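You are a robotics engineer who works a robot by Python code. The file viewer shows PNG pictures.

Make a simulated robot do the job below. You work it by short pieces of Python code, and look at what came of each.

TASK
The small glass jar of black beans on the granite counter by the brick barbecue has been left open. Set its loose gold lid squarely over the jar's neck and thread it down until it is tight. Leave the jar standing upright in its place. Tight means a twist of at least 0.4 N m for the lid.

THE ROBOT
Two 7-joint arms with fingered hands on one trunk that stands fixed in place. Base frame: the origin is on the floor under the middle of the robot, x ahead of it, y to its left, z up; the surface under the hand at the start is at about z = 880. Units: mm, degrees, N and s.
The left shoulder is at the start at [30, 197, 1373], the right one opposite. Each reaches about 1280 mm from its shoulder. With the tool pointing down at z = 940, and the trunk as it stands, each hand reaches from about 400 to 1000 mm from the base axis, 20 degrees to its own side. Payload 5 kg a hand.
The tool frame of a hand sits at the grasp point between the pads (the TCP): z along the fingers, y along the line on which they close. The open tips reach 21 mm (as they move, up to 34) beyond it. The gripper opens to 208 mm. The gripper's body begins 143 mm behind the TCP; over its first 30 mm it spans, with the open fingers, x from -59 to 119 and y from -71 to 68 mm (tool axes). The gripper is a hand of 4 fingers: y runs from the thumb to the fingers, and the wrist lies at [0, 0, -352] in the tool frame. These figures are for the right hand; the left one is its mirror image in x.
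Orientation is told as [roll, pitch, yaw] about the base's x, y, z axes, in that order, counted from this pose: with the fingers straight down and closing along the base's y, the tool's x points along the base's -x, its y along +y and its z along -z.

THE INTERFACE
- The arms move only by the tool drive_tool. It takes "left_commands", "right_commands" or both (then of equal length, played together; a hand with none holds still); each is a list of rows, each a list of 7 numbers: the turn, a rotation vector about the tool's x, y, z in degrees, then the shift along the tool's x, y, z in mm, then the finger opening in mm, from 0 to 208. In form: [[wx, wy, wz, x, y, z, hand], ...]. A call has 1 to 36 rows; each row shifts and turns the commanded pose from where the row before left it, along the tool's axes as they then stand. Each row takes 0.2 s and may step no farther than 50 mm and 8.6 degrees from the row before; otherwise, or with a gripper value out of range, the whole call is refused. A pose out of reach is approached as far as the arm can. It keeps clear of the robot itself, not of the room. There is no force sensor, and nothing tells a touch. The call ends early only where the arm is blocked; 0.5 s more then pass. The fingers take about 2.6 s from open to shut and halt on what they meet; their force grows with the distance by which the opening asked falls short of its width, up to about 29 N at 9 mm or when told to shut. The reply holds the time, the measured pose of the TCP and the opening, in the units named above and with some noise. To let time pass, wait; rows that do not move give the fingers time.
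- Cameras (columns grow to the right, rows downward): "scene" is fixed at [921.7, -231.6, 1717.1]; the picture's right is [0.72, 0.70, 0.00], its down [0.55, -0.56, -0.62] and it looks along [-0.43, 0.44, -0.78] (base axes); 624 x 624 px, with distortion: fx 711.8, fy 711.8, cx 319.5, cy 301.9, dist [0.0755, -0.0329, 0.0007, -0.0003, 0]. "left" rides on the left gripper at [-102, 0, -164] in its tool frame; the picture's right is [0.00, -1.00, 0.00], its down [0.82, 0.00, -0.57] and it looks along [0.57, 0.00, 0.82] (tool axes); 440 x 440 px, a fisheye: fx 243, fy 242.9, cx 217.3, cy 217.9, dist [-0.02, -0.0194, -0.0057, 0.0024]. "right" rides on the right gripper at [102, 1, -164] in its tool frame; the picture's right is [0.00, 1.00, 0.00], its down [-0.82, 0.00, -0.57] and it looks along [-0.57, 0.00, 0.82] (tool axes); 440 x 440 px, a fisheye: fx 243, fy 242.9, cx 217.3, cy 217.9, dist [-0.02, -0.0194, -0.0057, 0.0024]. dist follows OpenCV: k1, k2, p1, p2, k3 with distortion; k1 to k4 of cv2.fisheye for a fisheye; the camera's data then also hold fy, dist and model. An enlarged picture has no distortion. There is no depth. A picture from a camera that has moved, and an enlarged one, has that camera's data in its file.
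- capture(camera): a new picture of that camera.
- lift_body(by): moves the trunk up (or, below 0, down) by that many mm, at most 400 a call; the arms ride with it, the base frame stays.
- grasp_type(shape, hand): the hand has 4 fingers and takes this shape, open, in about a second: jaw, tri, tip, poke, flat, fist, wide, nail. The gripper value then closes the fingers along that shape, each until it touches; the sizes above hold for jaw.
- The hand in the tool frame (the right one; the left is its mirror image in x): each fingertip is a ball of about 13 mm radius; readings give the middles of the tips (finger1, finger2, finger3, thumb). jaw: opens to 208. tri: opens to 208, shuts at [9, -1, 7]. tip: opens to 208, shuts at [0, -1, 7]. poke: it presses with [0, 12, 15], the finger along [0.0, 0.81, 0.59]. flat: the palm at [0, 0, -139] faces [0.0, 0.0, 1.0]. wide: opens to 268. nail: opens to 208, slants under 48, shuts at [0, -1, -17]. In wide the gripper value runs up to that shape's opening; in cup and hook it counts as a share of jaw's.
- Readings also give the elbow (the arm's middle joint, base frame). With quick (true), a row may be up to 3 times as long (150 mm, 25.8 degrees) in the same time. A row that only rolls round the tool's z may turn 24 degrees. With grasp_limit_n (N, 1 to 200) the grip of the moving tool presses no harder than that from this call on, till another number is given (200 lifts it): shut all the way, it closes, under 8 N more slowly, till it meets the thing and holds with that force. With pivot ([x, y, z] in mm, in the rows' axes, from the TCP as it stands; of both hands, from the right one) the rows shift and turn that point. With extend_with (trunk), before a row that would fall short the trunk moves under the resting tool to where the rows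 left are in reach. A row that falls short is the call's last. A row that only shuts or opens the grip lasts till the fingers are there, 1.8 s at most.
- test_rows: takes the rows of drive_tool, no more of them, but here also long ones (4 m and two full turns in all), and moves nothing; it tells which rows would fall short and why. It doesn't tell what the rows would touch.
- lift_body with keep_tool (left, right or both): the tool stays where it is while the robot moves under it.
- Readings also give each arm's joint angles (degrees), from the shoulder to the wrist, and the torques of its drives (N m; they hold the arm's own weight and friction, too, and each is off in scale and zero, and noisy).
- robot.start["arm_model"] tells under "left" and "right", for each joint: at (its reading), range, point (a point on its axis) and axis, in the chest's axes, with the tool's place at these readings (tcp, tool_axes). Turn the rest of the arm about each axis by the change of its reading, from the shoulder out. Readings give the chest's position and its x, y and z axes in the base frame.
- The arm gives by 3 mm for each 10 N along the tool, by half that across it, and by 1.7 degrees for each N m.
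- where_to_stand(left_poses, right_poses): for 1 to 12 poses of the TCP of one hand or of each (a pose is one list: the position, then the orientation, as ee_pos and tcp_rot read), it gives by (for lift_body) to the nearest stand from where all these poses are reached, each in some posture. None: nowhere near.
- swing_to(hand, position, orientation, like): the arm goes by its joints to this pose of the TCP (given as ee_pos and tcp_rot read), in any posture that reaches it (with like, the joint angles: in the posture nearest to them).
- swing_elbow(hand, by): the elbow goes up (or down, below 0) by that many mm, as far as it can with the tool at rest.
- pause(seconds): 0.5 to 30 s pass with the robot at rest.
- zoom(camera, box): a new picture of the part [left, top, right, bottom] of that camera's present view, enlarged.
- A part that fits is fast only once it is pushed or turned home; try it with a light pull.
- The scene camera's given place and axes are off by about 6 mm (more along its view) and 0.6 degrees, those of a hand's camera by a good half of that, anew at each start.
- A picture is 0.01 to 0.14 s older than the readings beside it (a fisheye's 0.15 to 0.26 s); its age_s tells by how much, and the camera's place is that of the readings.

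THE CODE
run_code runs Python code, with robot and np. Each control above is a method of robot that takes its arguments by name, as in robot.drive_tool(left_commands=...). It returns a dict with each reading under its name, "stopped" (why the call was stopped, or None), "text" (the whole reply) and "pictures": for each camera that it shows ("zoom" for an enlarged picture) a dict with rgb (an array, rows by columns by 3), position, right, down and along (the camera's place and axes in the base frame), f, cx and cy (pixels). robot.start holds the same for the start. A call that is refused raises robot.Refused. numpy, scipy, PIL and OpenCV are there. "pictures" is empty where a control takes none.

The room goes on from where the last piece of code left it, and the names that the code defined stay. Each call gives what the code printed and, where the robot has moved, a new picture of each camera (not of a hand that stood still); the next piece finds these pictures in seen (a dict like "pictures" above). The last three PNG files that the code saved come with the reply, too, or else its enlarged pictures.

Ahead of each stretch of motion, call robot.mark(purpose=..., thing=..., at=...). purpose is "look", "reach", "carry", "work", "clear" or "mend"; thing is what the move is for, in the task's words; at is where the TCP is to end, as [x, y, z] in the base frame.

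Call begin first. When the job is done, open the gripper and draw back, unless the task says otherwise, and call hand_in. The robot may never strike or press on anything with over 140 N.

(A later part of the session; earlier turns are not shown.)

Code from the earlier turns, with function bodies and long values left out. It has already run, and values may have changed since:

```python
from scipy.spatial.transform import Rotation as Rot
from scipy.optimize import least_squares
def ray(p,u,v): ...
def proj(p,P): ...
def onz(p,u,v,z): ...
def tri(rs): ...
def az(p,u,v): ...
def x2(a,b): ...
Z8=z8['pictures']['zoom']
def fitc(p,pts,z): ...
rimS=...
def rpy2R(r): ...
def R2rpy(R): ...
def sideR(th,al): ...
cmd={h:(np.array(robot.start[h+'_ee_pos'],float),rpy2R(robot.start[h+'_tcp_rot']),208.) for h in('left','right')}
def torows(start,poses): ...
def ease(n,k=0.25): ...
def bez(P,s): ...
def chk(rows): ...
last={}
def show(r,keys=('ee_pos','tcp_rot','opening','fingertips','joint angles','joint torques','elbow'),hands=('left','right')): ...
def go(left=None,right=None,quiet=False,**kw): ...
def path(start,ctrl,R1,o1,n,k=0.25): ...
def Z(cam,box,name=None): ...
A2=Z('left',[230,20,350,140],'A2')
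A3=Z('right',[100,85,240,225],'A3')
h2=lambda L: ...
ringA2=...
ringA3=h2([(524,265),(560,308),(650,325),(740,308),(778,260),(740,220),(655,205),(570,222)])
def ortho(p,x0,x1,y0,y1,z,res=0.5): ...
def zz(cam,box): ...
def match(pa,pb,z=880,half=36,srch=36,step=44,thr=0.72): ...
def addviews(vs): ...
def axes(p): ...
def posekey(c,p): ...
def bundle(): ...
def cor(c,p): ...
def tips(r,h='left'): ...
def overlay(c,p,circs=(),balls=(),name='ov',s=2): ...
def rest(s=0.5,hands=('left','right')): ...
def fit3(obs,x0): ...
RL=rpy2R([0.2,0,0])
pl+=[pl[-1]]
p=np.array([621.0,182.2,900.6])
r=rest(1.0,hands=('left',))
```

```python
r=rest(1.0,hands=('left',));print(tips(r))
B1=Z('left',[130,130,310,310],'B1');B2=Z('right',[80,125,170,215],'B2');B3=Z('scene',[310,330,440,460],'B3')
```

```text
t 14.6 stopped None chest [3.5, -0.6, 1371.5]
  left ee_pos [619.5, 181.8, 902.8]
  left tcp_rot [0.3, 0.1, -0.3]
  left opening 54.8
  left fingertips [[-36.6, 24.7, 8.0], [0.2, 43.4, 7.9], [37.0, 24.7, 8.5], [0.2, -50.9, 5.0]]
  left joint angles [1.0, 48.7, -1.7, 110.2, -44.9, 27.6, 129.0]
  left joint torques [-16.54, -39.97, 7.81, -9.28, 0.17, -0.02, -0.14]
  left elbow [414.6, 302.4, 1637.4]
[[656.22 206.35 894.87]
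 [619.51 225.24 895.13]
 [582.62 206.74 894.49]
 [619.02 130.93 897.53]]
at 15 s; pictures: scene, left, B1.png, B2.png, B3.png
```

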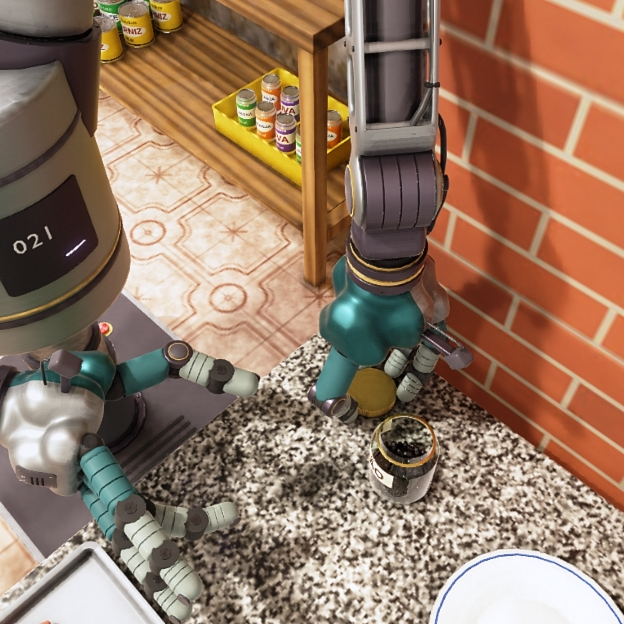

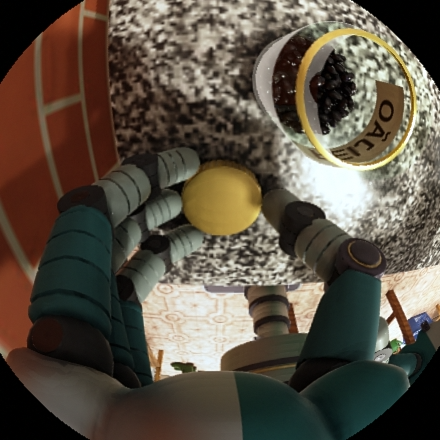

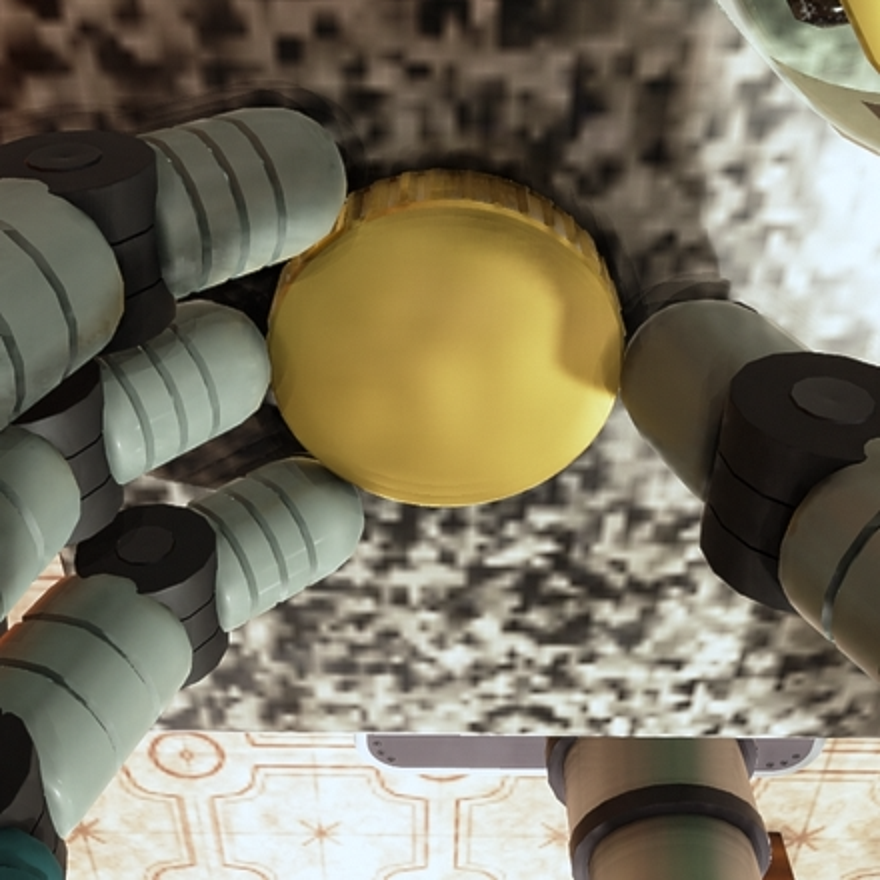

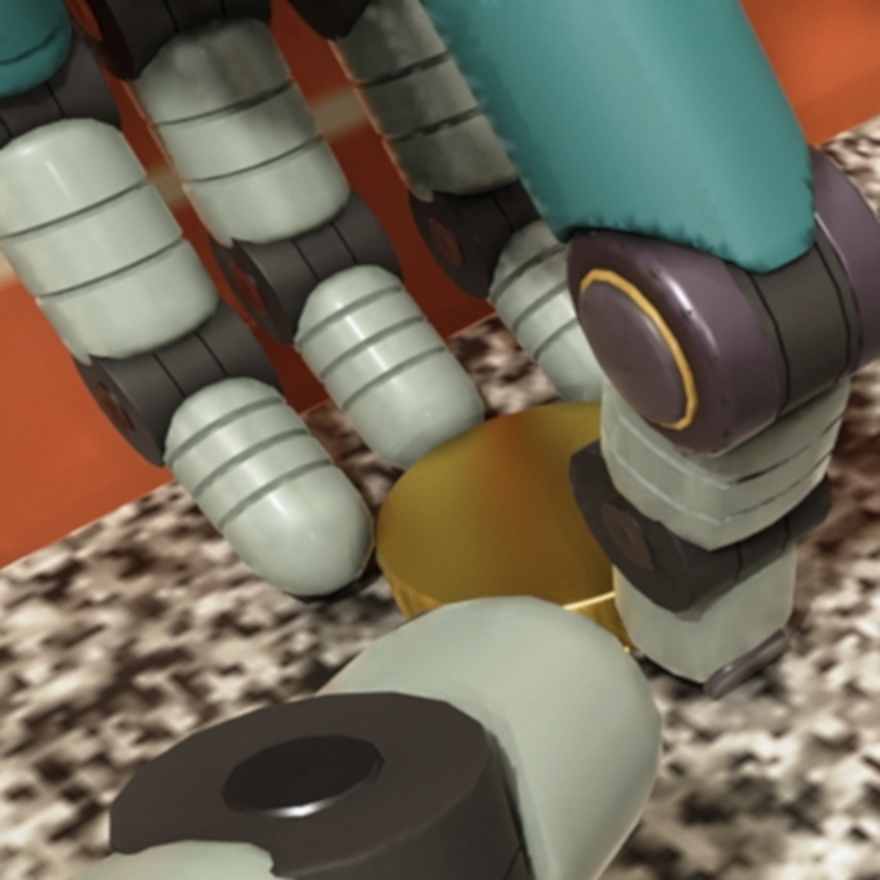

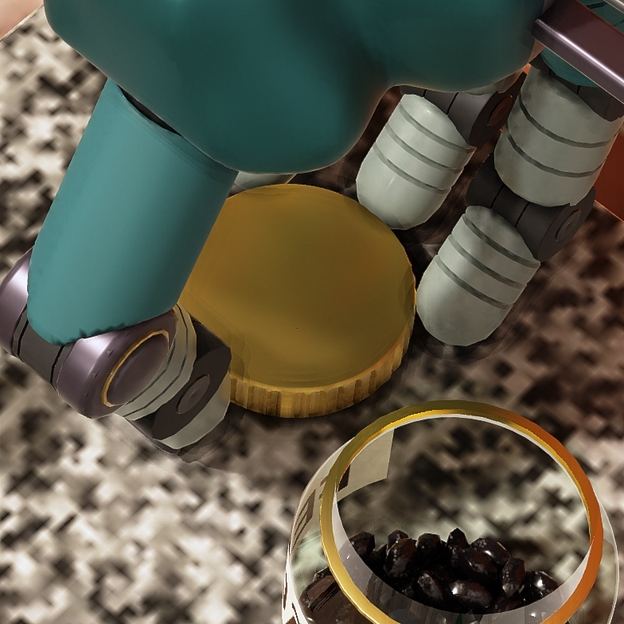

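```python
V3=dict(seen)
C1=Z('scene',[280,270,480,470],'C1');C2=Z('scene',[0,310,260,570],'C2');C3=Z('right',[10,30,200,220],'C3')
```

```text
at 15 s; pictures: C1.png, C2.png, C3.png
```

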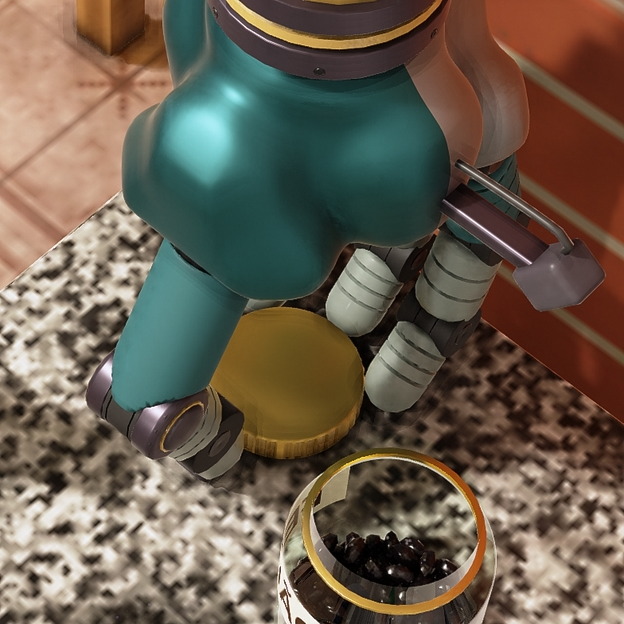

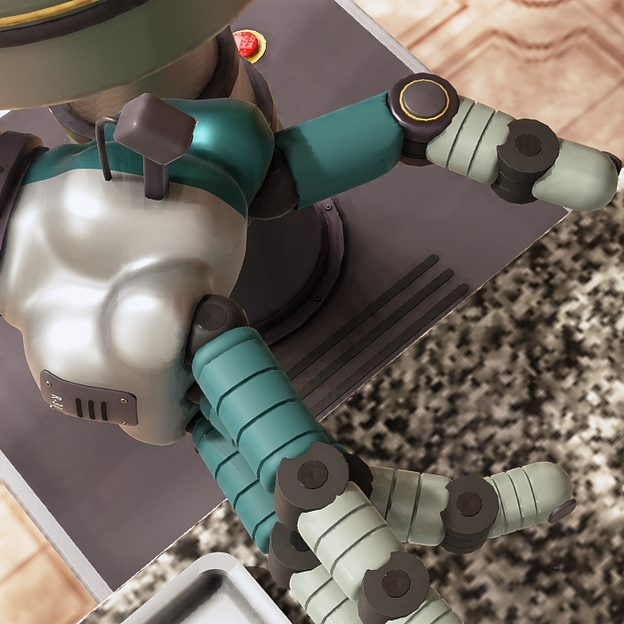

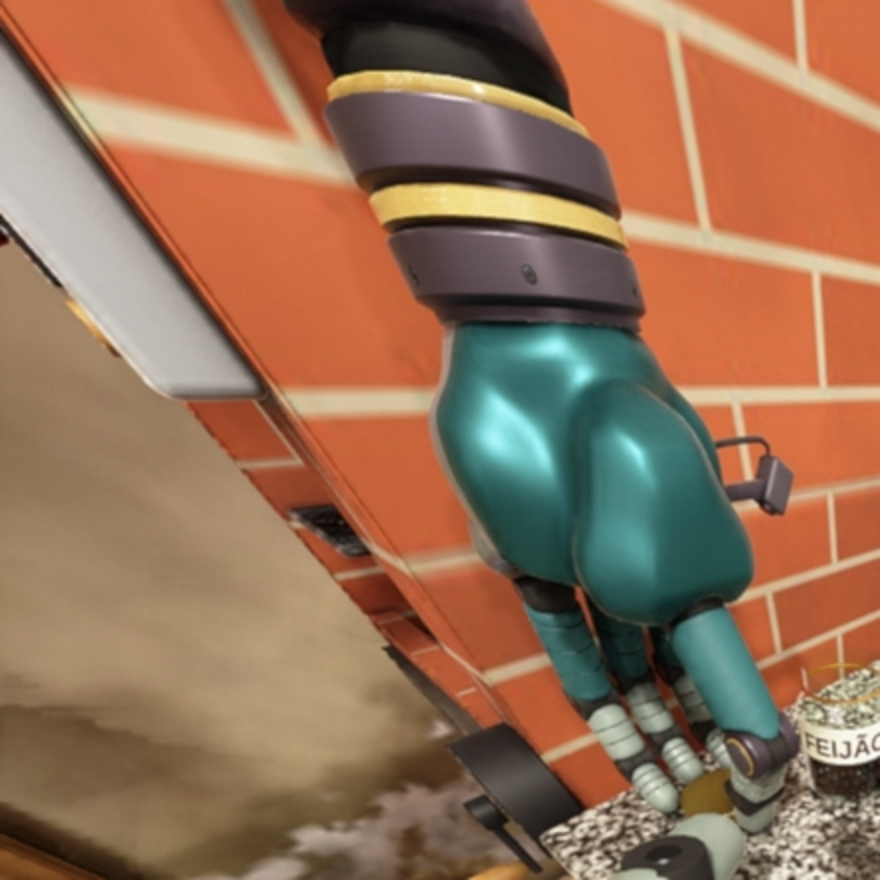

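```python
RLm=rpy2R(last['left_tcp_rot']);pL=np.array(last['left_ee_pos'])
tool=lambda P:RLm.T@(P-pL)
P,e=tri([ray(cor('scene',C1),186,428),ray(cor('left',V3['left']),360,256)]);print('thumb knuckle disc',tool(P),e)
P,e=tri([ray(cor('scene',B3),136,368),ray(cor('left',V3['left']),360,256)]);print('thumb knuckle disc',tool(P),e)
# finger knuckle: left picture, on plane of tool x=-37-15
o,d=ray(cor('left',V3['left']),80,198);o=tool(o);d=RLm.T@d;print('finger knuckle',o+d*(-52-o[0])/d[0])
RH=sideR(40,9)
hold=np.array([720.5,116.5,936])-7*RH[:,2]
print(hold)
n=22
s=ease(n);p0=cmd['left'][0]
def Rz_(a): return Rot.from_euler('z',a,degrees=True).as_matrix()
YAW=42
lidoff=np.array([0.1,-2.3,0])
hover=np.array([720.5,116.3,1036])-Rz_(YAW)@RL@lidoff
pl=[(bez([p0,[621,182,1040],[640,170,1065],hover],t),Rz_(YAW*t**2)@RL,0) for t in s]
k=8
pr=[cmd['right']]*k+path(cmd['right'],[hold-110*RH[:,2]+[0,0,5],hold],RH,130,n-k+6,k=0.35)
pl+=[pl[-1]]*6
for (q,Q,_),(qr,Qr,_) in zip(pl,pr):
    pts=np.array([q+Q@v for v in ([0,-51,22],[37,25,22],[-37,25,22],[0,43,22])])
    th=qr+Qr@[0,-81,6]
    print(q,R2rpy(Q)[2].round(),'gap to jar',(np.hypot(*(pts[:,:2]-[720.5,116.3]).T)-39-16).min().round(),'zlow',pts[:,2].min().round(),'| R',qr,'thumb',th)
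rl,rr=torows(cmd['left'],pl),torows(cmd['right'],pr);print(chk(rl),chk(rr))
print(robot.test_rows(left_commands=rl,right_commands=rr)['text'])
for tot in (270,300,330):
    print(tot,robot.test_rows(left_commands=torows(cmd['left'],[pl[8],pl[-1]])+[[0,0,0,0,0,36,0]]+[[0,0,tot/15,0,0,0,0]]*15)['text'])
```

```text
thumb knuckle disc [-15.79 -85.92 -73.43] [2.81, 2.81]
thumb knuckle disc [-14.61 -86.52 -72.84] [2.35, 2.35]
finger knuckle [-52.    68.83 -74.56]
[715.2  112.06 937.1 ]
[621.   182.2  902.89] 0.0 gap to jar 46.0 zlow 881.0 | R [590. -30. 985.] thumb [542.37  35.77 983.45]
[621.03 182.17 909.63] 0.0 gap to jar 46.0 zlow 887.0 | R [590. -30. 985.] thumb [542.37  35.77 983.45]
[621.14 182.08 920.45] 0.0 gap to jar 45.0 zlow 898.0 | R [590. -30. 985.] thumb [542.37  35.77 983.45]
[621.47 181.85 934.75] 0.0 gap to jar 45.0 zlow 913.0 | R [590. -30. 985.] thumb [542.37  35.77 983.45]
[622.18 181.38 951.73] 1.0 gap to jar 44.0 zlow 930.0 | R [590. -30. 985.] thumb [542.37  35.77 983.45]
[623.55 180.48 970.36] 2.0 gap to jar 41.0 zlow 948.0 | R [590. -30. 985.] thumb [542.37  35.77 983.45]
[625.51 179.2  986.75] 3.0 gap to jar 38.0 zlow 965.0 | R [590. -30. 985.] thumb [542.37  35.77 983.45]
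[ 628.12  177.5  1000.97] 4.0 gap to jar 34.0 zlow 979.0 | R [590. -30. 985.] thumb [542.37  35.77 983.45]
[ 631.43  175.35 1013.11] 6.0 gap to jar 29.0 zlow 991.0 | R [590.46 -29.21 984.72] thumb [542.84  36.57 983.17]
[ 635.5   172.71 1023.24] 8.0 gap to jar 23.0 zlow 1001.0 | R [591.87 -26.83 983.87] thumb [544.24  38.95 982.33]
[ 640.38  169.53 1031.45] 10.0 gap to jar 16.0 zlow 1009.0 | R [594.25 -22.86 982.47] thumb [546.63  42.92 980.94]
[ 646.13  165.79 1037.81] 13.0 gap to jar 8.0 zlow 1016.0 | R [597.7  -17.32 980.51] thumb [550.08  48.46 979.01]
[ 652.79  161.45 1042.41] 16.0 gap to jar -1.0 zlow 1020.0 | R [602.31 -10.2  978.01] thumb [554.7   55.58 976.54]
[ 660.44  156.46 1045.32] 19.0 gap to jar -11.0 zlow 1023.0 | R [608.22  -1.52 974.97] thumb [560.62  64.27 973.54]
[ 669.11  150.8  1046.63] 23.0 gap to jar -21.0 zlow 1024.0 | R [615.59   8.71 971.42] thumb [568.    74.52 970.03]
[ 678.86  144.42 1046.41] 27.0 gap to jar -30.0 zlow 1024.0 | R [624.    19.71 967.63] thumb [576.42  85.52 966.29]
[ 689.76  137.29 1044.74] 31.0 gap to jar -32.0 zlow 1023.0 | R [632.9   30.68 963.88] thumb [585.32  96.5  962.59]
[ 699.55  130.86 1042.36] 35.0 gap to jar -27.0 zlow 1020.0 | R [642.29  41.62 960.18] thumb [594.72 107.45 958.93]
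[ 707.75  125.49 1039.91] 38.0 gap to jar -19.0 zlow 1018.0 | R [652.16  52.54 956.51] thumb [604.6  118.37 955.31]
[ 713.91  121.44 1037.84] 40.0 gap to jar -12.0 zlow 1016.0 | R [662.53  63.42 952.89] thumb [614.97 129.26 951.74]
[ 717.74  118.93 1036.48] 42.0 gap to jar -8.0 zlow 1014.0 | R [673.38  74.28 949.31] thumb [625.83 140.12 948.2 ]
[ 719.04  118.08 1036.01] 42.0 gap to jar -10.0 zlow 1014.0 | R [683.89  84.34 946.02] thumb [636.35 150.18 944.96]
[ 719.04  118.08 1036.01] 42.0 gap to jar -10.0 zlow 1014.0 | R [693.12  92.83 943.26] thumb [645.58 158.67 942.24]
[ 719.04  118.08 1036.01] 42.0 gap to jar -10.0 zlow 1014.0 | R [700.89  99.76 941.03] thumb [653.36 165.61 940.03]
[ 719.04  118.08 1036.01] 42.0 gap to jar -10.0 zlow 1014.0 | R [707.07 105.14 939.3 ] thumb [659.54 171.   938.33]
[ 719.04  118.08 1036.01] 42.0 gap to jar -10.0 zlow 1014.0 | R [711.57 108.99 938.07] thumb [664.04 174.84 937.12]
[ 719.04  118.08 1036.01] 42.0 gap to jar -10.0 zlow 1014.0 | R [714.29 111.29 937.34] thumb [666.76 177.15 936.4 ]
[ 719.04  118.08 1036.01] 42.0 gap to jar -10.0 zlow 1014.0 | R [715.2  112.06 937.1 ] thumb [667.68 177.91 936.16]
(np.float64(4.2), np.float64(18.7)) (np.float64(0.5), np.float64(15.8))
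every row is in reach
left fingertips at the last pose, as now bent (base frame): [[728.0, 159.0, 1029.0], [689.0, 148.0, 1029.0], [674.0, 109.0, 1029.0], [751.0, 78.0, 1032.0]]
right fingertips at the last pose, as now bent (base frame): [[809.0, -24.0, 978.0], [770.0, 57.0, 937.0], [800.0, -32.0, 905.0], [667.0, 176.0, 937.0]]
270 every row is in reach
left fingertips at the last pose, as now bent (base frame): [[674.0, 127.0, 993.0], [685.0, 87.0, 993.0], [724.0, 72.0, 993.0], [755.0, 150.0, 996.0]]
300 every row is in reach
left fingertips at the last pose, as now bent (base frame): [[685.0, 147.0, 993.0], [675.0, 107.0, 993.0], [701.0, 75.0, 993.0], [767.0, 127.0, 996.0]]
330 every row is in reach
left fingertips at the last pose, as now bent (base frame): [[705.0, 159.0, 993.0], [676.0, 129.0, 993.0], [683.0, 88.0, 993.0], [766.0, 100.0, 996.0]]
at 15 s; pictures: scene
```

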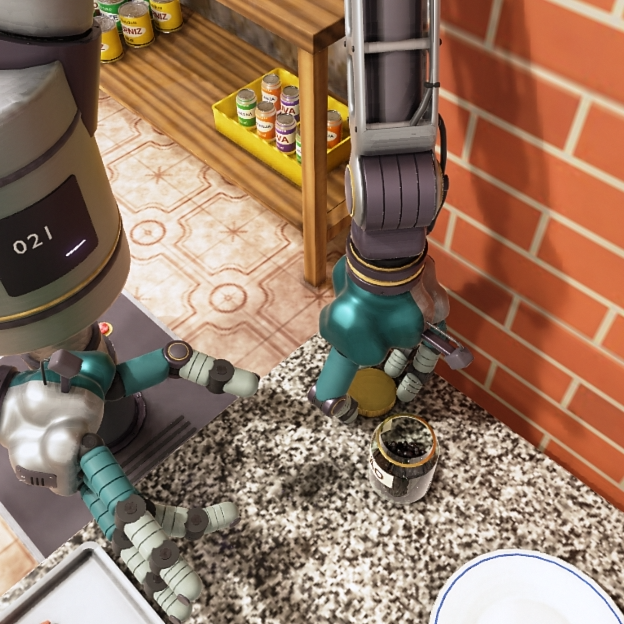

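```python
robot.mark(purpose='carry',thing='gold lid, to above the jar (right hand reaches to hold the jar)',at=hover.round(1).tolist())
r=go(pl,pr)
print(tips(r),tips(r,'right'))
D1=Z('left',[130,100,310,280],'D1');D2=Z('right',[130,80,310,260],'D2');D3=Z('scene',[345,380,485,520],'D3')
```

```text
t 21.2 stopped None chest [5.3, -0.9, 1371.0]
  left ee_pos [716.5, 115.9, 1036.7]
  left tcp_rot [0.2, -0.2, 41.5]
  left opening 49.0
  left fingertips [[-36.7, 20.2, 7.8], [0.0, 41.3, 8.3], [37.2, 19.5, 9.0], [-0.5, -49.5, 4.8]]
  left joint angles [-8.2, 45.7, -1.8, 94.7, -27.0, 45.3, 158.7]
  left joint torques [-18.83, -45.62, 8.41, -15.98, 0.06, 0.09, -0.06]
  left elbow [398.3, 252.1, 1671.2]
  right ee_pos [714.9, 110.3, 939.0]
  right tcp_rot [0.0, 81.0, -140.1]
  right opening 129.8
  right fingertips [[36.6, 164.9, -19.4], [0.0, 77.0, 7.6], [-36.8, 164.5, -20.5], [-0.2, -80.9, 6.0]]
  right joint angles [69.4, 113.4, 53.4, 115.4, -28.9, -23.5, -17.8]
  right joint torques [-10.51, -16.24, 19.91, 22.55, -2.39, 1.47, -0.75]
  right elbow [213.9, -489.1, 1040.0]
[[ 730.6   155.39 1029.1 ]
 [ 689.14  146.87 1028.54]
 [ 675.72  105.9  1027.64]
 [ 749.68   79.18 1031.73]] [[810.37 -24.82 978.18]
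 [770.05  56.04 937.81]
 [800.47 -32.58 905.86]
 [667.53 176.14 937.86]]
at 21 s; pictures: scene, right, left, D1.png, D2.png, D3.png
```

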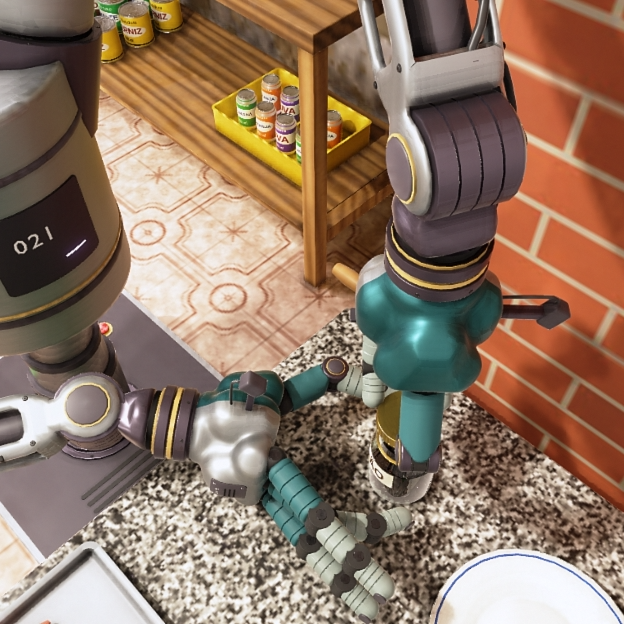

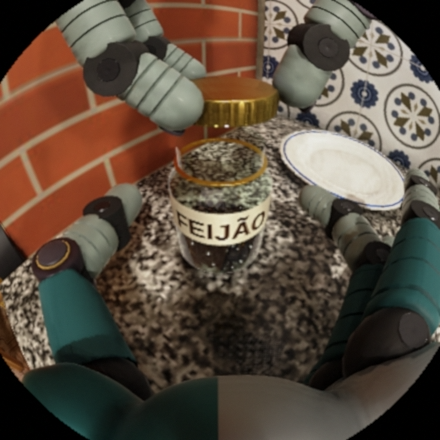

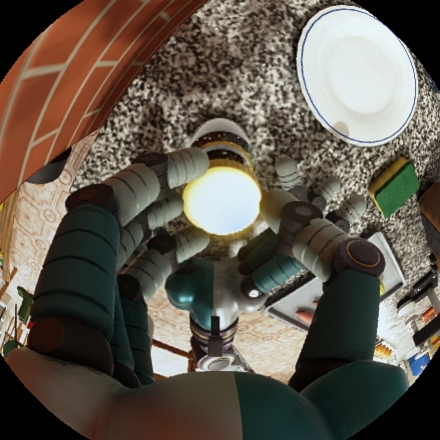

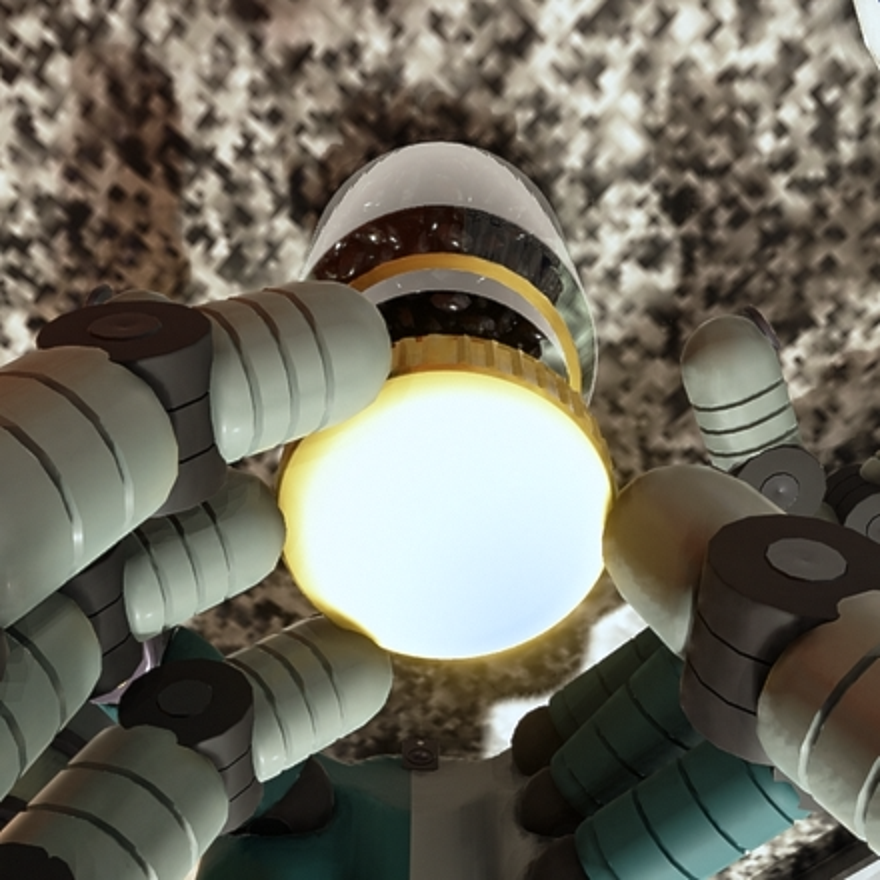

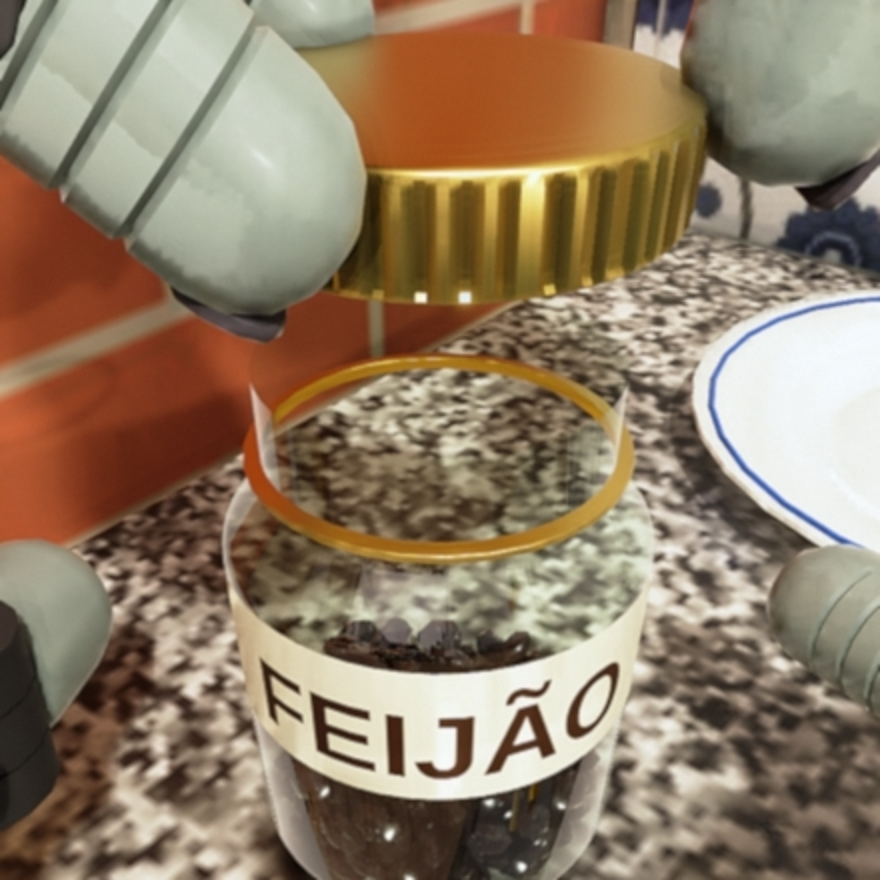

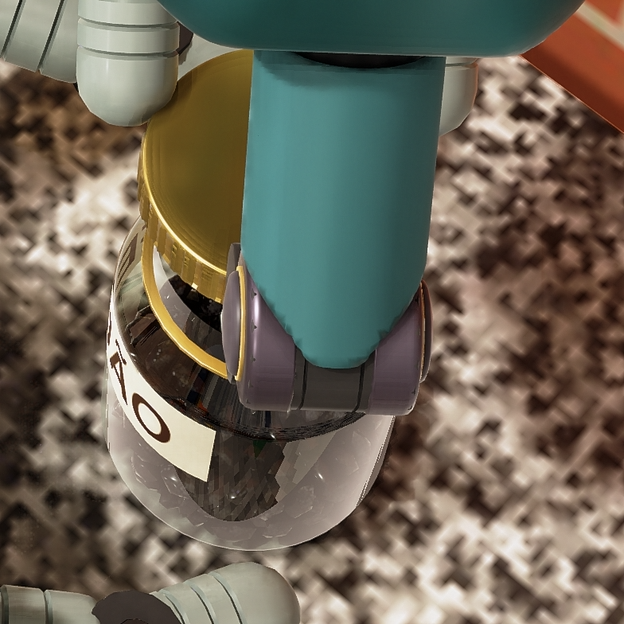

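```python
V4=dict(seen)
addviews([('left',zz('left',[90,20,290,220])),('right',zz('right',[120,230,320,430]))])
E,TZ=bundle()
qL,qR,qS=cor('left',D1),cor('right',D2),cor('scene',D3)
ringD2=h2([(244,462),(262,505),(340,550),(440,563),(540,546),(615,498),(635,452),(600,398),(520,365),(440,354),(350,366),(285,400)])
ringD1=h2([(355,279),(400,257),(450,253),(510,272),(555,312),(578,365)])
ringD3=[(142,255),(155,312),(185,354),(222,376)]
print('ring',fit3([(qL,ringD1),(qR,ringD2),(qS,ringD3),(cor('scene',Z8),rimS),(cor('left',A2),ringA2),(cor('right',A3),ringA3)],[720,116,974,34]))
for z in (970,973,976): print(z,fitc(qR,ringD2,z),fitc(qL,ringD1,z))
def circres(p,pts,c,n,r):
    out=[]
    for u,v in pts:
        o,d=ray(p,u,v);t=(c-o)@n/(d@n);P=o+t*d;e=P-c;rho=np.linalg.norm(e);e/=rho
        tan=np.cross(n,e);m=np.cross(tan,d);m/=np.linalg.norm(m)
        out.append((rho-r)*abs(e@m))
    return np.array(out)
def fitlid(tops,bots,x0,rt=33.5,rb=33.8,h=15.5):
    def f(x):
        n=Rot.from_rotvec([x[3],x[4],0],degrees=True).apply([0,0,1.])
        return np.concatenate([circres(p,pts,x[:3],n,rt) for p,pts in tops]+[circres(p,pts,x[:3]-x[5]*n,n,rb) for p,pts in bots]+[[(x[5]-h)/2]])
    s=least_squares(f,[*x0,0,0,h]);return s.x,np.abs(s.fun).max().round(2)
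topD2=h2([(380,35),(480,31),(580,41),(660,66),(703,110),(660,147),(580,168),(480,176),(380,175)])
botD2=h2([(340,294),(420,303),(500,302),(580,290),(650,260),(690,222)])
topD1=h2([(440,368),(520,383),(580,430),(610,490),(590,590),(530,641),(450,660),(370,644),(300,592),(281,520)])
botD1=h2([(400,339),(450,334),(520,352),(570,390)])
topD3=[(240,51),(195,71),(160,108),(142,160),(153,215),(185,255),(220,273)]
botD3=[(150,236),(180,280),(220,303)]
print('lid',fitlid([(qR,topD2),(qL,topD1),(qS,topD3)],[(qR,botD2),(qL,botD1),(qS,botD3)],[718,114,1030]))
print('lid R only',fitlid([(qR,topD2)],[(qR,botD2)],[718,114,1030]))
print('R finger',tri([ray(qL,*h2([(730,363)])[0]),ray(qR,*h2([(825,602)])[0]),ray(qS,248,613)]))
```

```text
left [ 794.3  183.9 1200.5] 43 [-2.87 -2.12  0.  ]
right [ 603.    16.  1064.4] 45 [-0.12 -1.24  0.  ]
E [[ 1.06  0.3   4.26  0.07 -0.03  0.16]
 [-0.18 -2.18 -1.13 -0.07 -0.07 -0.19]
 [-2.61  1.29  4.62 -0.3  -0.08 -0.01]] 
sd [[1.39 1.25 1.1  0.06 0.08 0.05]
 [0.49 0.99 0.57 0.06 0.06 0.06]
 [0.45 0.49 1.06 0.06 0.05 0.08]] 
z 879.5194503856345 0.8996651992443014 med res 0.2473033060842198
ring (array([722.08, 116.66, 971.64,  34.05]), np.float64(2.32))
970 (array([722.89, 117.31,  34.41]), np.float64(1.23)) (array([720.58, 115.65,  34.2 ]), np.float64(0.19))
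973 (array([718.91, 114.06,  33.26]), np.float64(1.19)) (array([721.56, 116.56,  33.75]), np.float64(0.19))
976 (array([714.93, 110.81,  32.12]), np.float64(1.15)) (array([722.54, 117.48,  33.31]), np.float64(0.19))
lid (array([ 719.48,  113.02, 1026.11,    0.07,   -0.91,   14.03]), np.float64(1.68))
lid R only (array([ 723.28,  115.07, 1024.91,    0.7 ,   -1.16,   14.48]), np.float64(0.51))
R finger (array([769.8 ,  54.73, 937.09]), [1.41, 1.71, 0.45])
at 21 s; pictures: 072_zoom.png, 073_zoom.png
```

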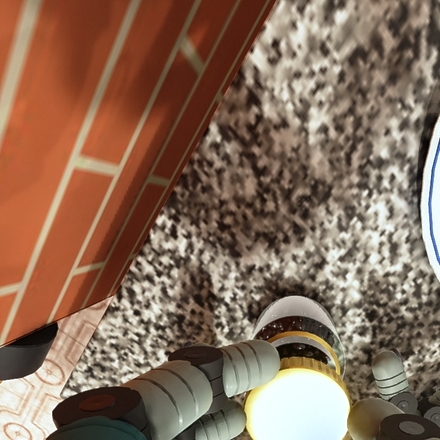

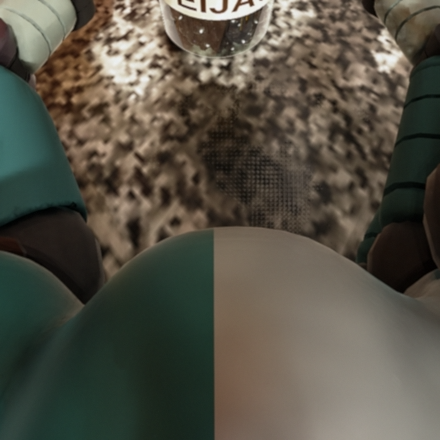

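```python
hold2=cmd['right'][0]+1.5*np.array([0.766,0.643,0])
robot.mark(purpose='reach',thing='jar of black beans (hold its body)',at=hold2.round(1).tolist())
r=go(right=[(hold2,RH,100),(hold2,RH,0)]+[(hold2,RH,0)]*5,grasp_limit_n=200)
print(tips(r),tips(r,'right'))
D1=Z('left',[130,100,310,280],'D1');D2=Z('right',[130,60,310,240],'D2');D3=Z('scene',[345,380,485,520],'D3')
```

```text
t 25.1 stopped None chest [5.3, -0.8, 1370.8]
  left ee_pos [716.4, 115.7, 1036.9]
  left tcp_rot [0.2, -0.2, 41.5]
  left opening 49.1
  left fingertips [[-36.7, 20.2, 7.8], [0.0, 41.3, 8.3], [37.5, 20.4, 7.8], [-0.5, -49.5, 4.8]]
  left joint angles [-8.3, 45.7, -1.8, 94.7, -27.0, 45.3, 158.7]
  left joint torques [-18.3, -45.11, 8.25, -16.67, -0.05, 0.04, -0.09]
  left elbow [398.3, 252.1, 1671.2]
  right ee_pos [716.1, 112.4, 937.0]
  right tcp_rot [0.1, 81.0, -140.0]
  right opening 72.9
  right fingertips [[37.0, 126.8, 4.6], [0.4, 47.1, 8.1], [-37.3, 124.4, 5.6], [-0.3, -53.2, 5.3]]
  right joint angles [68.6, 112.9, 53.2, 115.1, -30.0, -23.9, -16.0]
  right joint torques [-12.13, -15.66, 20.59, 21.84, -2.5, 1.2, -0.47]
  right elbow [218.8, -490.7, 1042.4]
[[ 730.5   155.19 1029.3 ]
 [ 689.04  146.67 1028.74]
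 [ 674.8   106.17 1029.04]
 [ 749.58   78.98 1031.93]] [[805.36  21.76 972.86]
 [752.5   81.44 936.14]
 [795.67  16.76 899.32]
 [685.95 156.54 935.86]]
at 25 s; pictures: scene, right, D1.png, D2.png, D3.png
```

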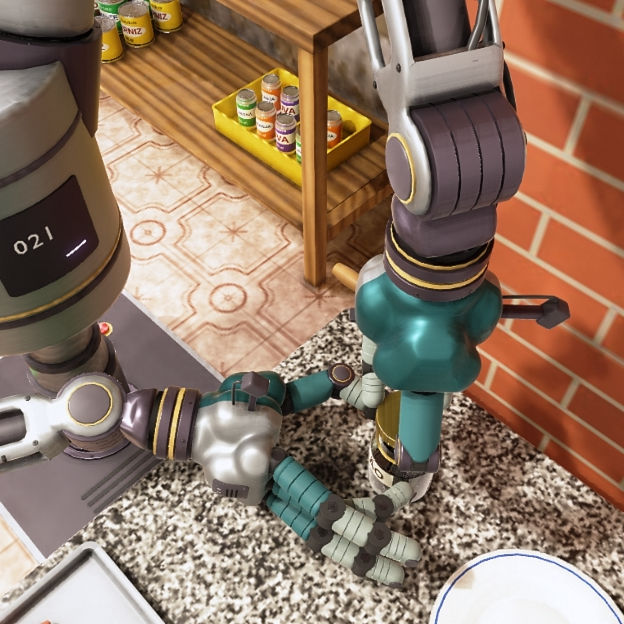

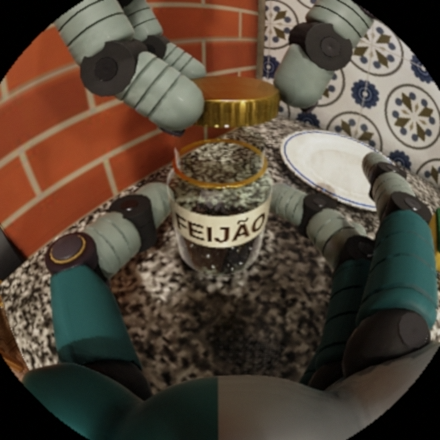

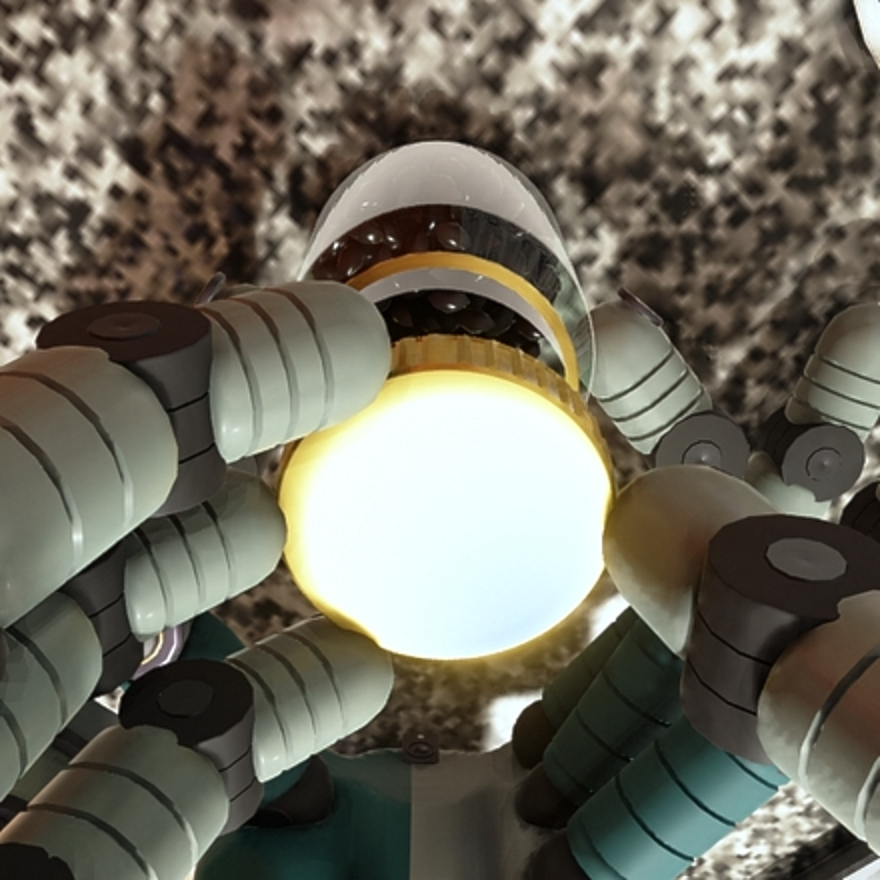

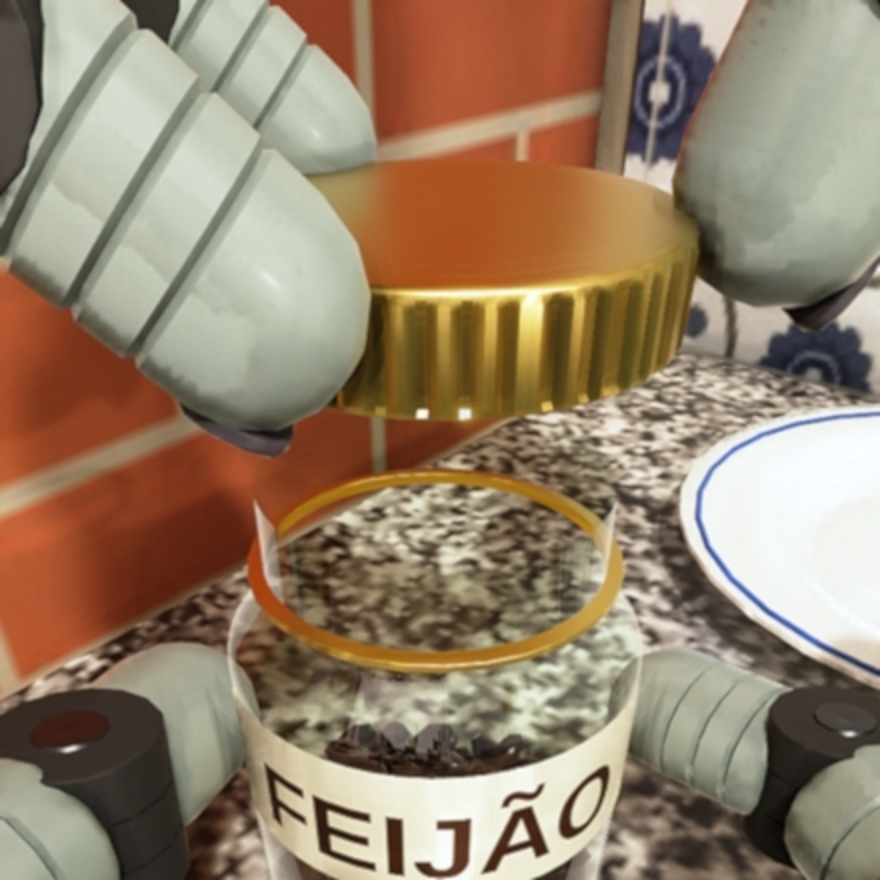

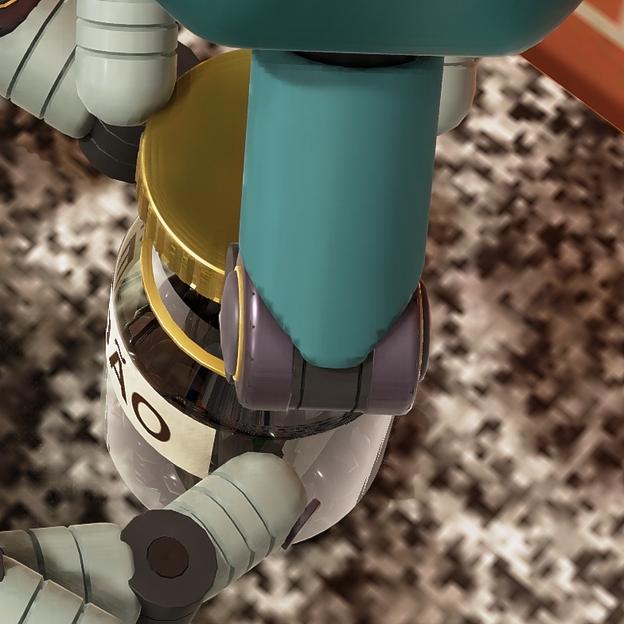

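```python
qL,qR,qS=cor('left',D1),cor('right',D2),cor('scene',D3)
ringD2=h2([(247,577),(265,617),(340,660),(435,673),(530,657),(603,610),(623,565),(590,511),(515,480),(435,470),(350,482),(288,514)])
ringD1=h2([(352,280),(400,256),(447,252),(508,271),(552,310),(576,365)])
topD2=h2([(380,162),(480,159),(575,168),(650,191),(696,232),(655,266),(575,287),(480,295),(385,293)])
botD2=h2([(345,411),(420,420),(500,418),(575,407),(640,378),(682,340)])
ring=fit3([(qL,ringD1),(qR,ringD2),(qS,[(141,255),(154,312),(184,354),(220,375)])],[720,116,974,34]);print('ring',ring)
lid=fitlid([(qR,topD2),(qL,topD1),(qS,topD3)],[(qR,botD2),(qL,botD1),(qS,botD3)],[718,114,1030],h=14.3);print('lid',lid)
print('lid R only',fitlid([(qR,topD2)],[(qR,botD2)],[718,114,1030],h=14.3))
print('lid L+S',fitlid([(qL,topD1),(qS,topD3)],[(qL,botD1),(qS,botD3)],[718,114,1030],h=14.3))
for z in (970,972,974):print(z,fitc(qR,ringD2,z),fitc(qL,ringD1,z))
rg,ld=ring[0],lid[0]
cs=[(rg[0],rg[1],rg[2],34),(rg[0],rg[1],rg[2]+16.5,31),(ld[0],ld[1],ld[2],33.5),(ld[0],ld[1],ld[2]-14.3,33.8)]
overlay('left',D1,cs,name='o1');overlay('right',D2,cs,name='o2');overlay('scene',D3,cs,name='o3')
```

```text
ring (array([720.71, 116.73, 971.26,  33.87]), np.float64(1.0))
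lid (array([ 719.38,  113.  , 1026.38,   -0.12,   -0.75,   13.88]), np.float64(1.86))
lid R only (array([ 718.27,  112.91, 1026.55,    0.42,   -0.32,   13.79]), np.float64(0.53))
lid L+S (array([ 719.76,  112.88, 1027.54,   -0.17,   -2.01,   14.  ]), np.float64(1.61))
970 (array([722.22, 118.16,  34.49]), np.float64(1.25)) (array([720.54, 116.03,  33.86]), np.float64(0.2))
972 (array([719.6 , 116.01,  33.72]), np.float64(1.22)) (array([721.19, 116.64,  33.57]), np.float64(0.2))
974 (array([716.98, 113.86,  32.95]), np.float64(1.19)) (array([721.85, 117.24,  33.28]), np.float64(0.2))
at 25 s; pictures: o1.png, o2.png, o3.png
```

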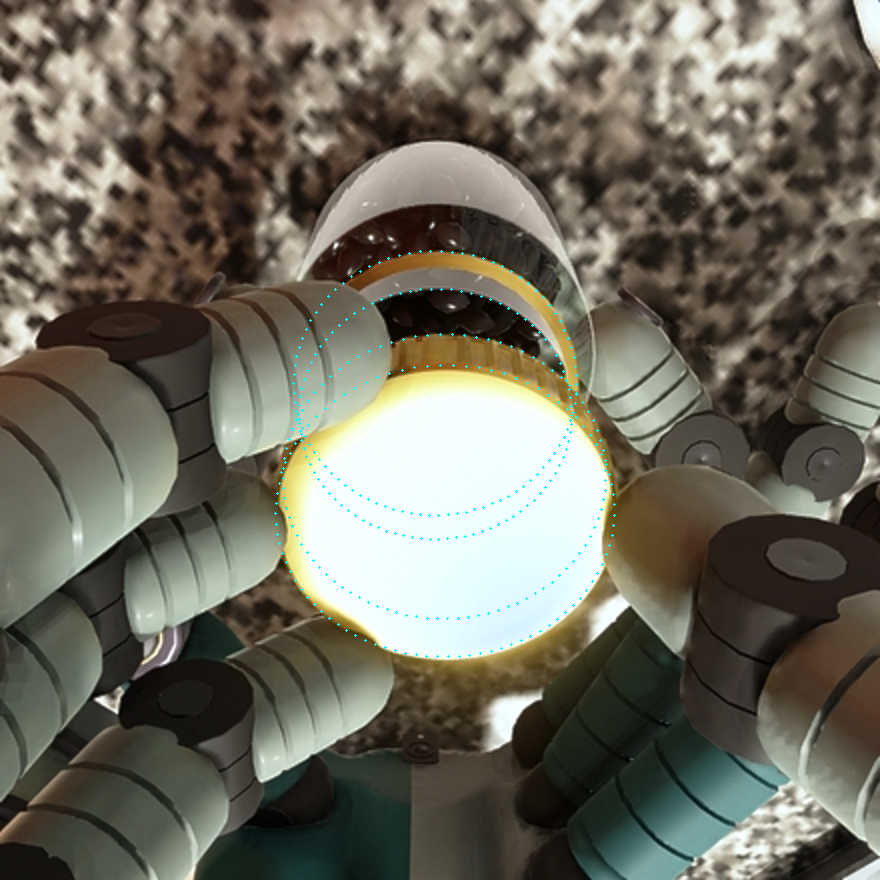

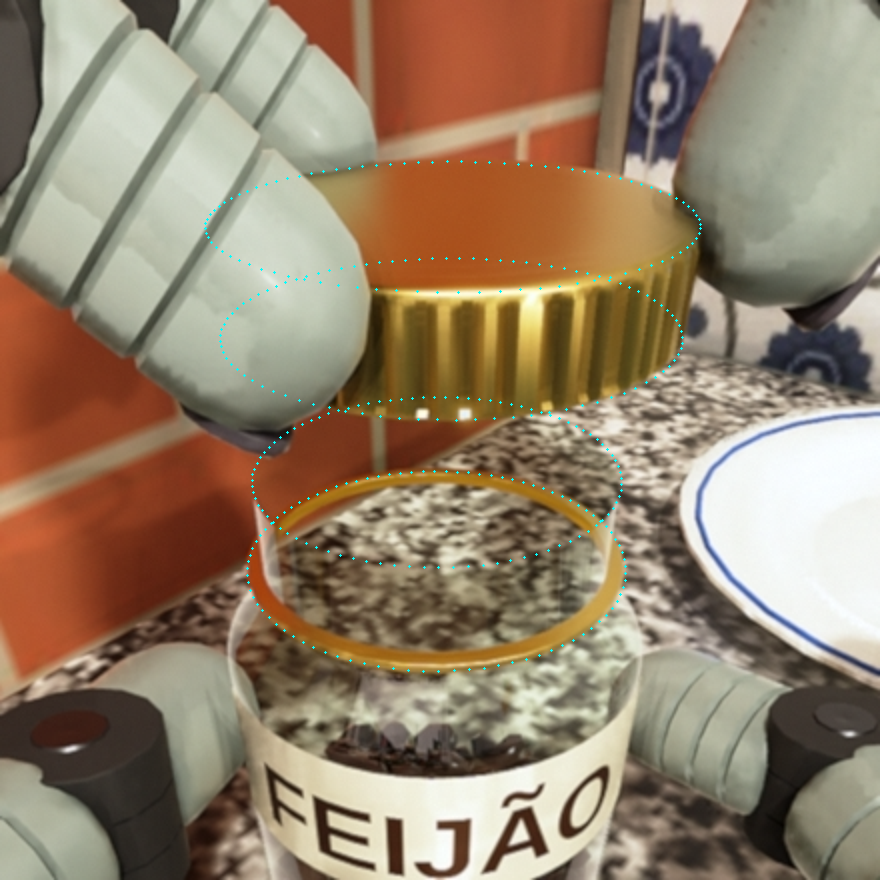

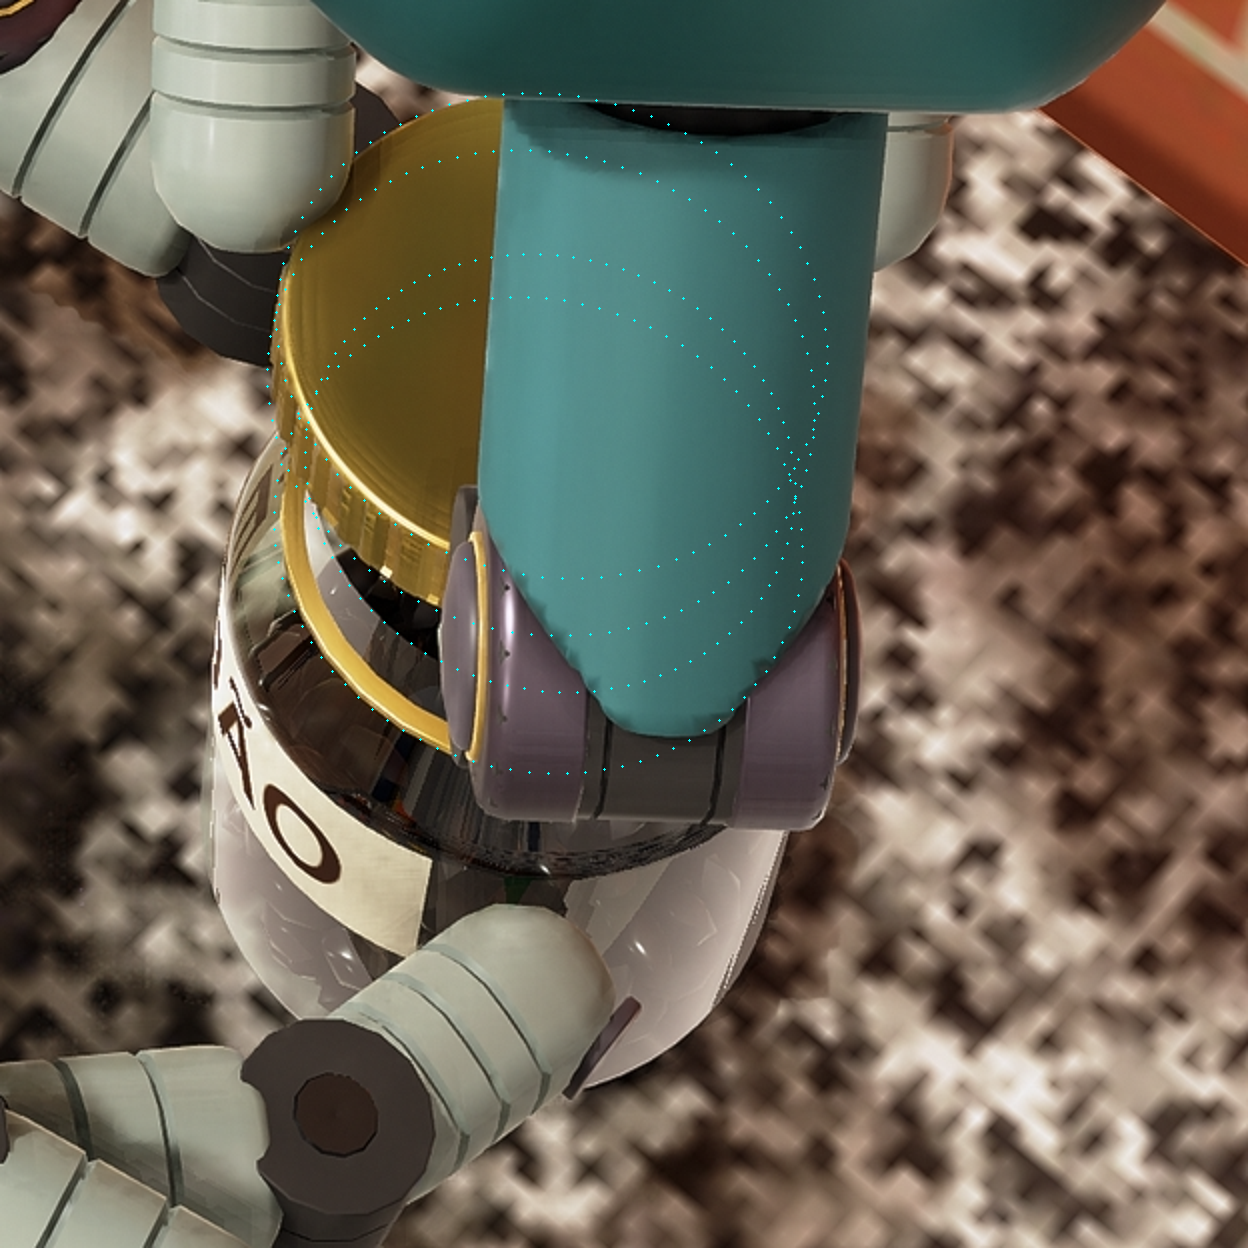

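```python
p1=cmd['left'][0]+[1.6,3.7,-22.5]
robot.mark(purpose='carry',thing='gold lid, onto the neck of the jar',at=[718,119.4,1003])
r=go(left=path(cmd['left'],[cmd['left'][0]+[1.6,3.7,-8],p1],cmd['left'][1],0,6,k=0.4))
D1=Z('left',[160,130,280,250],'D1');D2=Z('right',[150,80,290,220],'D2');D3=Z('scene',[355,395,459,499],'D3')
```

```text
t 26.6 stopped None chest [5.3, -0.8, 1370.8]
  left ee_pos [719.0, 119.5, 1015.1]
  left tcp_rot [0.2, -0.1, 41.5]
  left opening 49.1
  left fingertips [[-36.7, 20.2, 7.8], [0.0, 41.3, 8.3], [37.5, 20.4, 7.8], [-0.5, -49.5, 4.8]]
  left joint angles [-7.8, 47.3, -2.6, 94.7, -27.2, 43.4, 158.5]
  left joint torques [-18.65, -45.26, 7.84, -16.32, -0.13, 0.0, -0.12]
  left elbow [406.5, 248.2, 1665.8]
  right ee_pos [716.0, 112.4, 937.0]
  right tcp_rot [0.1, 81.0, -140.0]
  right opening 72.9
  right fingertips [[37.8, 125.4, 5.1], [0.4, 47.1, 8.1], [-37.3, 124.4, 5.6], [-0.3, -53.2, 5.3]]
  right joint angles [68.6, 112.9, 53.2, 115.1, -30.0, -23.9, -16.0]
  right joint torques [-9.57, -15.57, 20.86, 21.37, -2.58, 1.54, -0.52]
  right elbow [218.8, -490.7, 1042.4]
at 27 s; pictures: scene, left, D1.png, D2.png, D3.png
```

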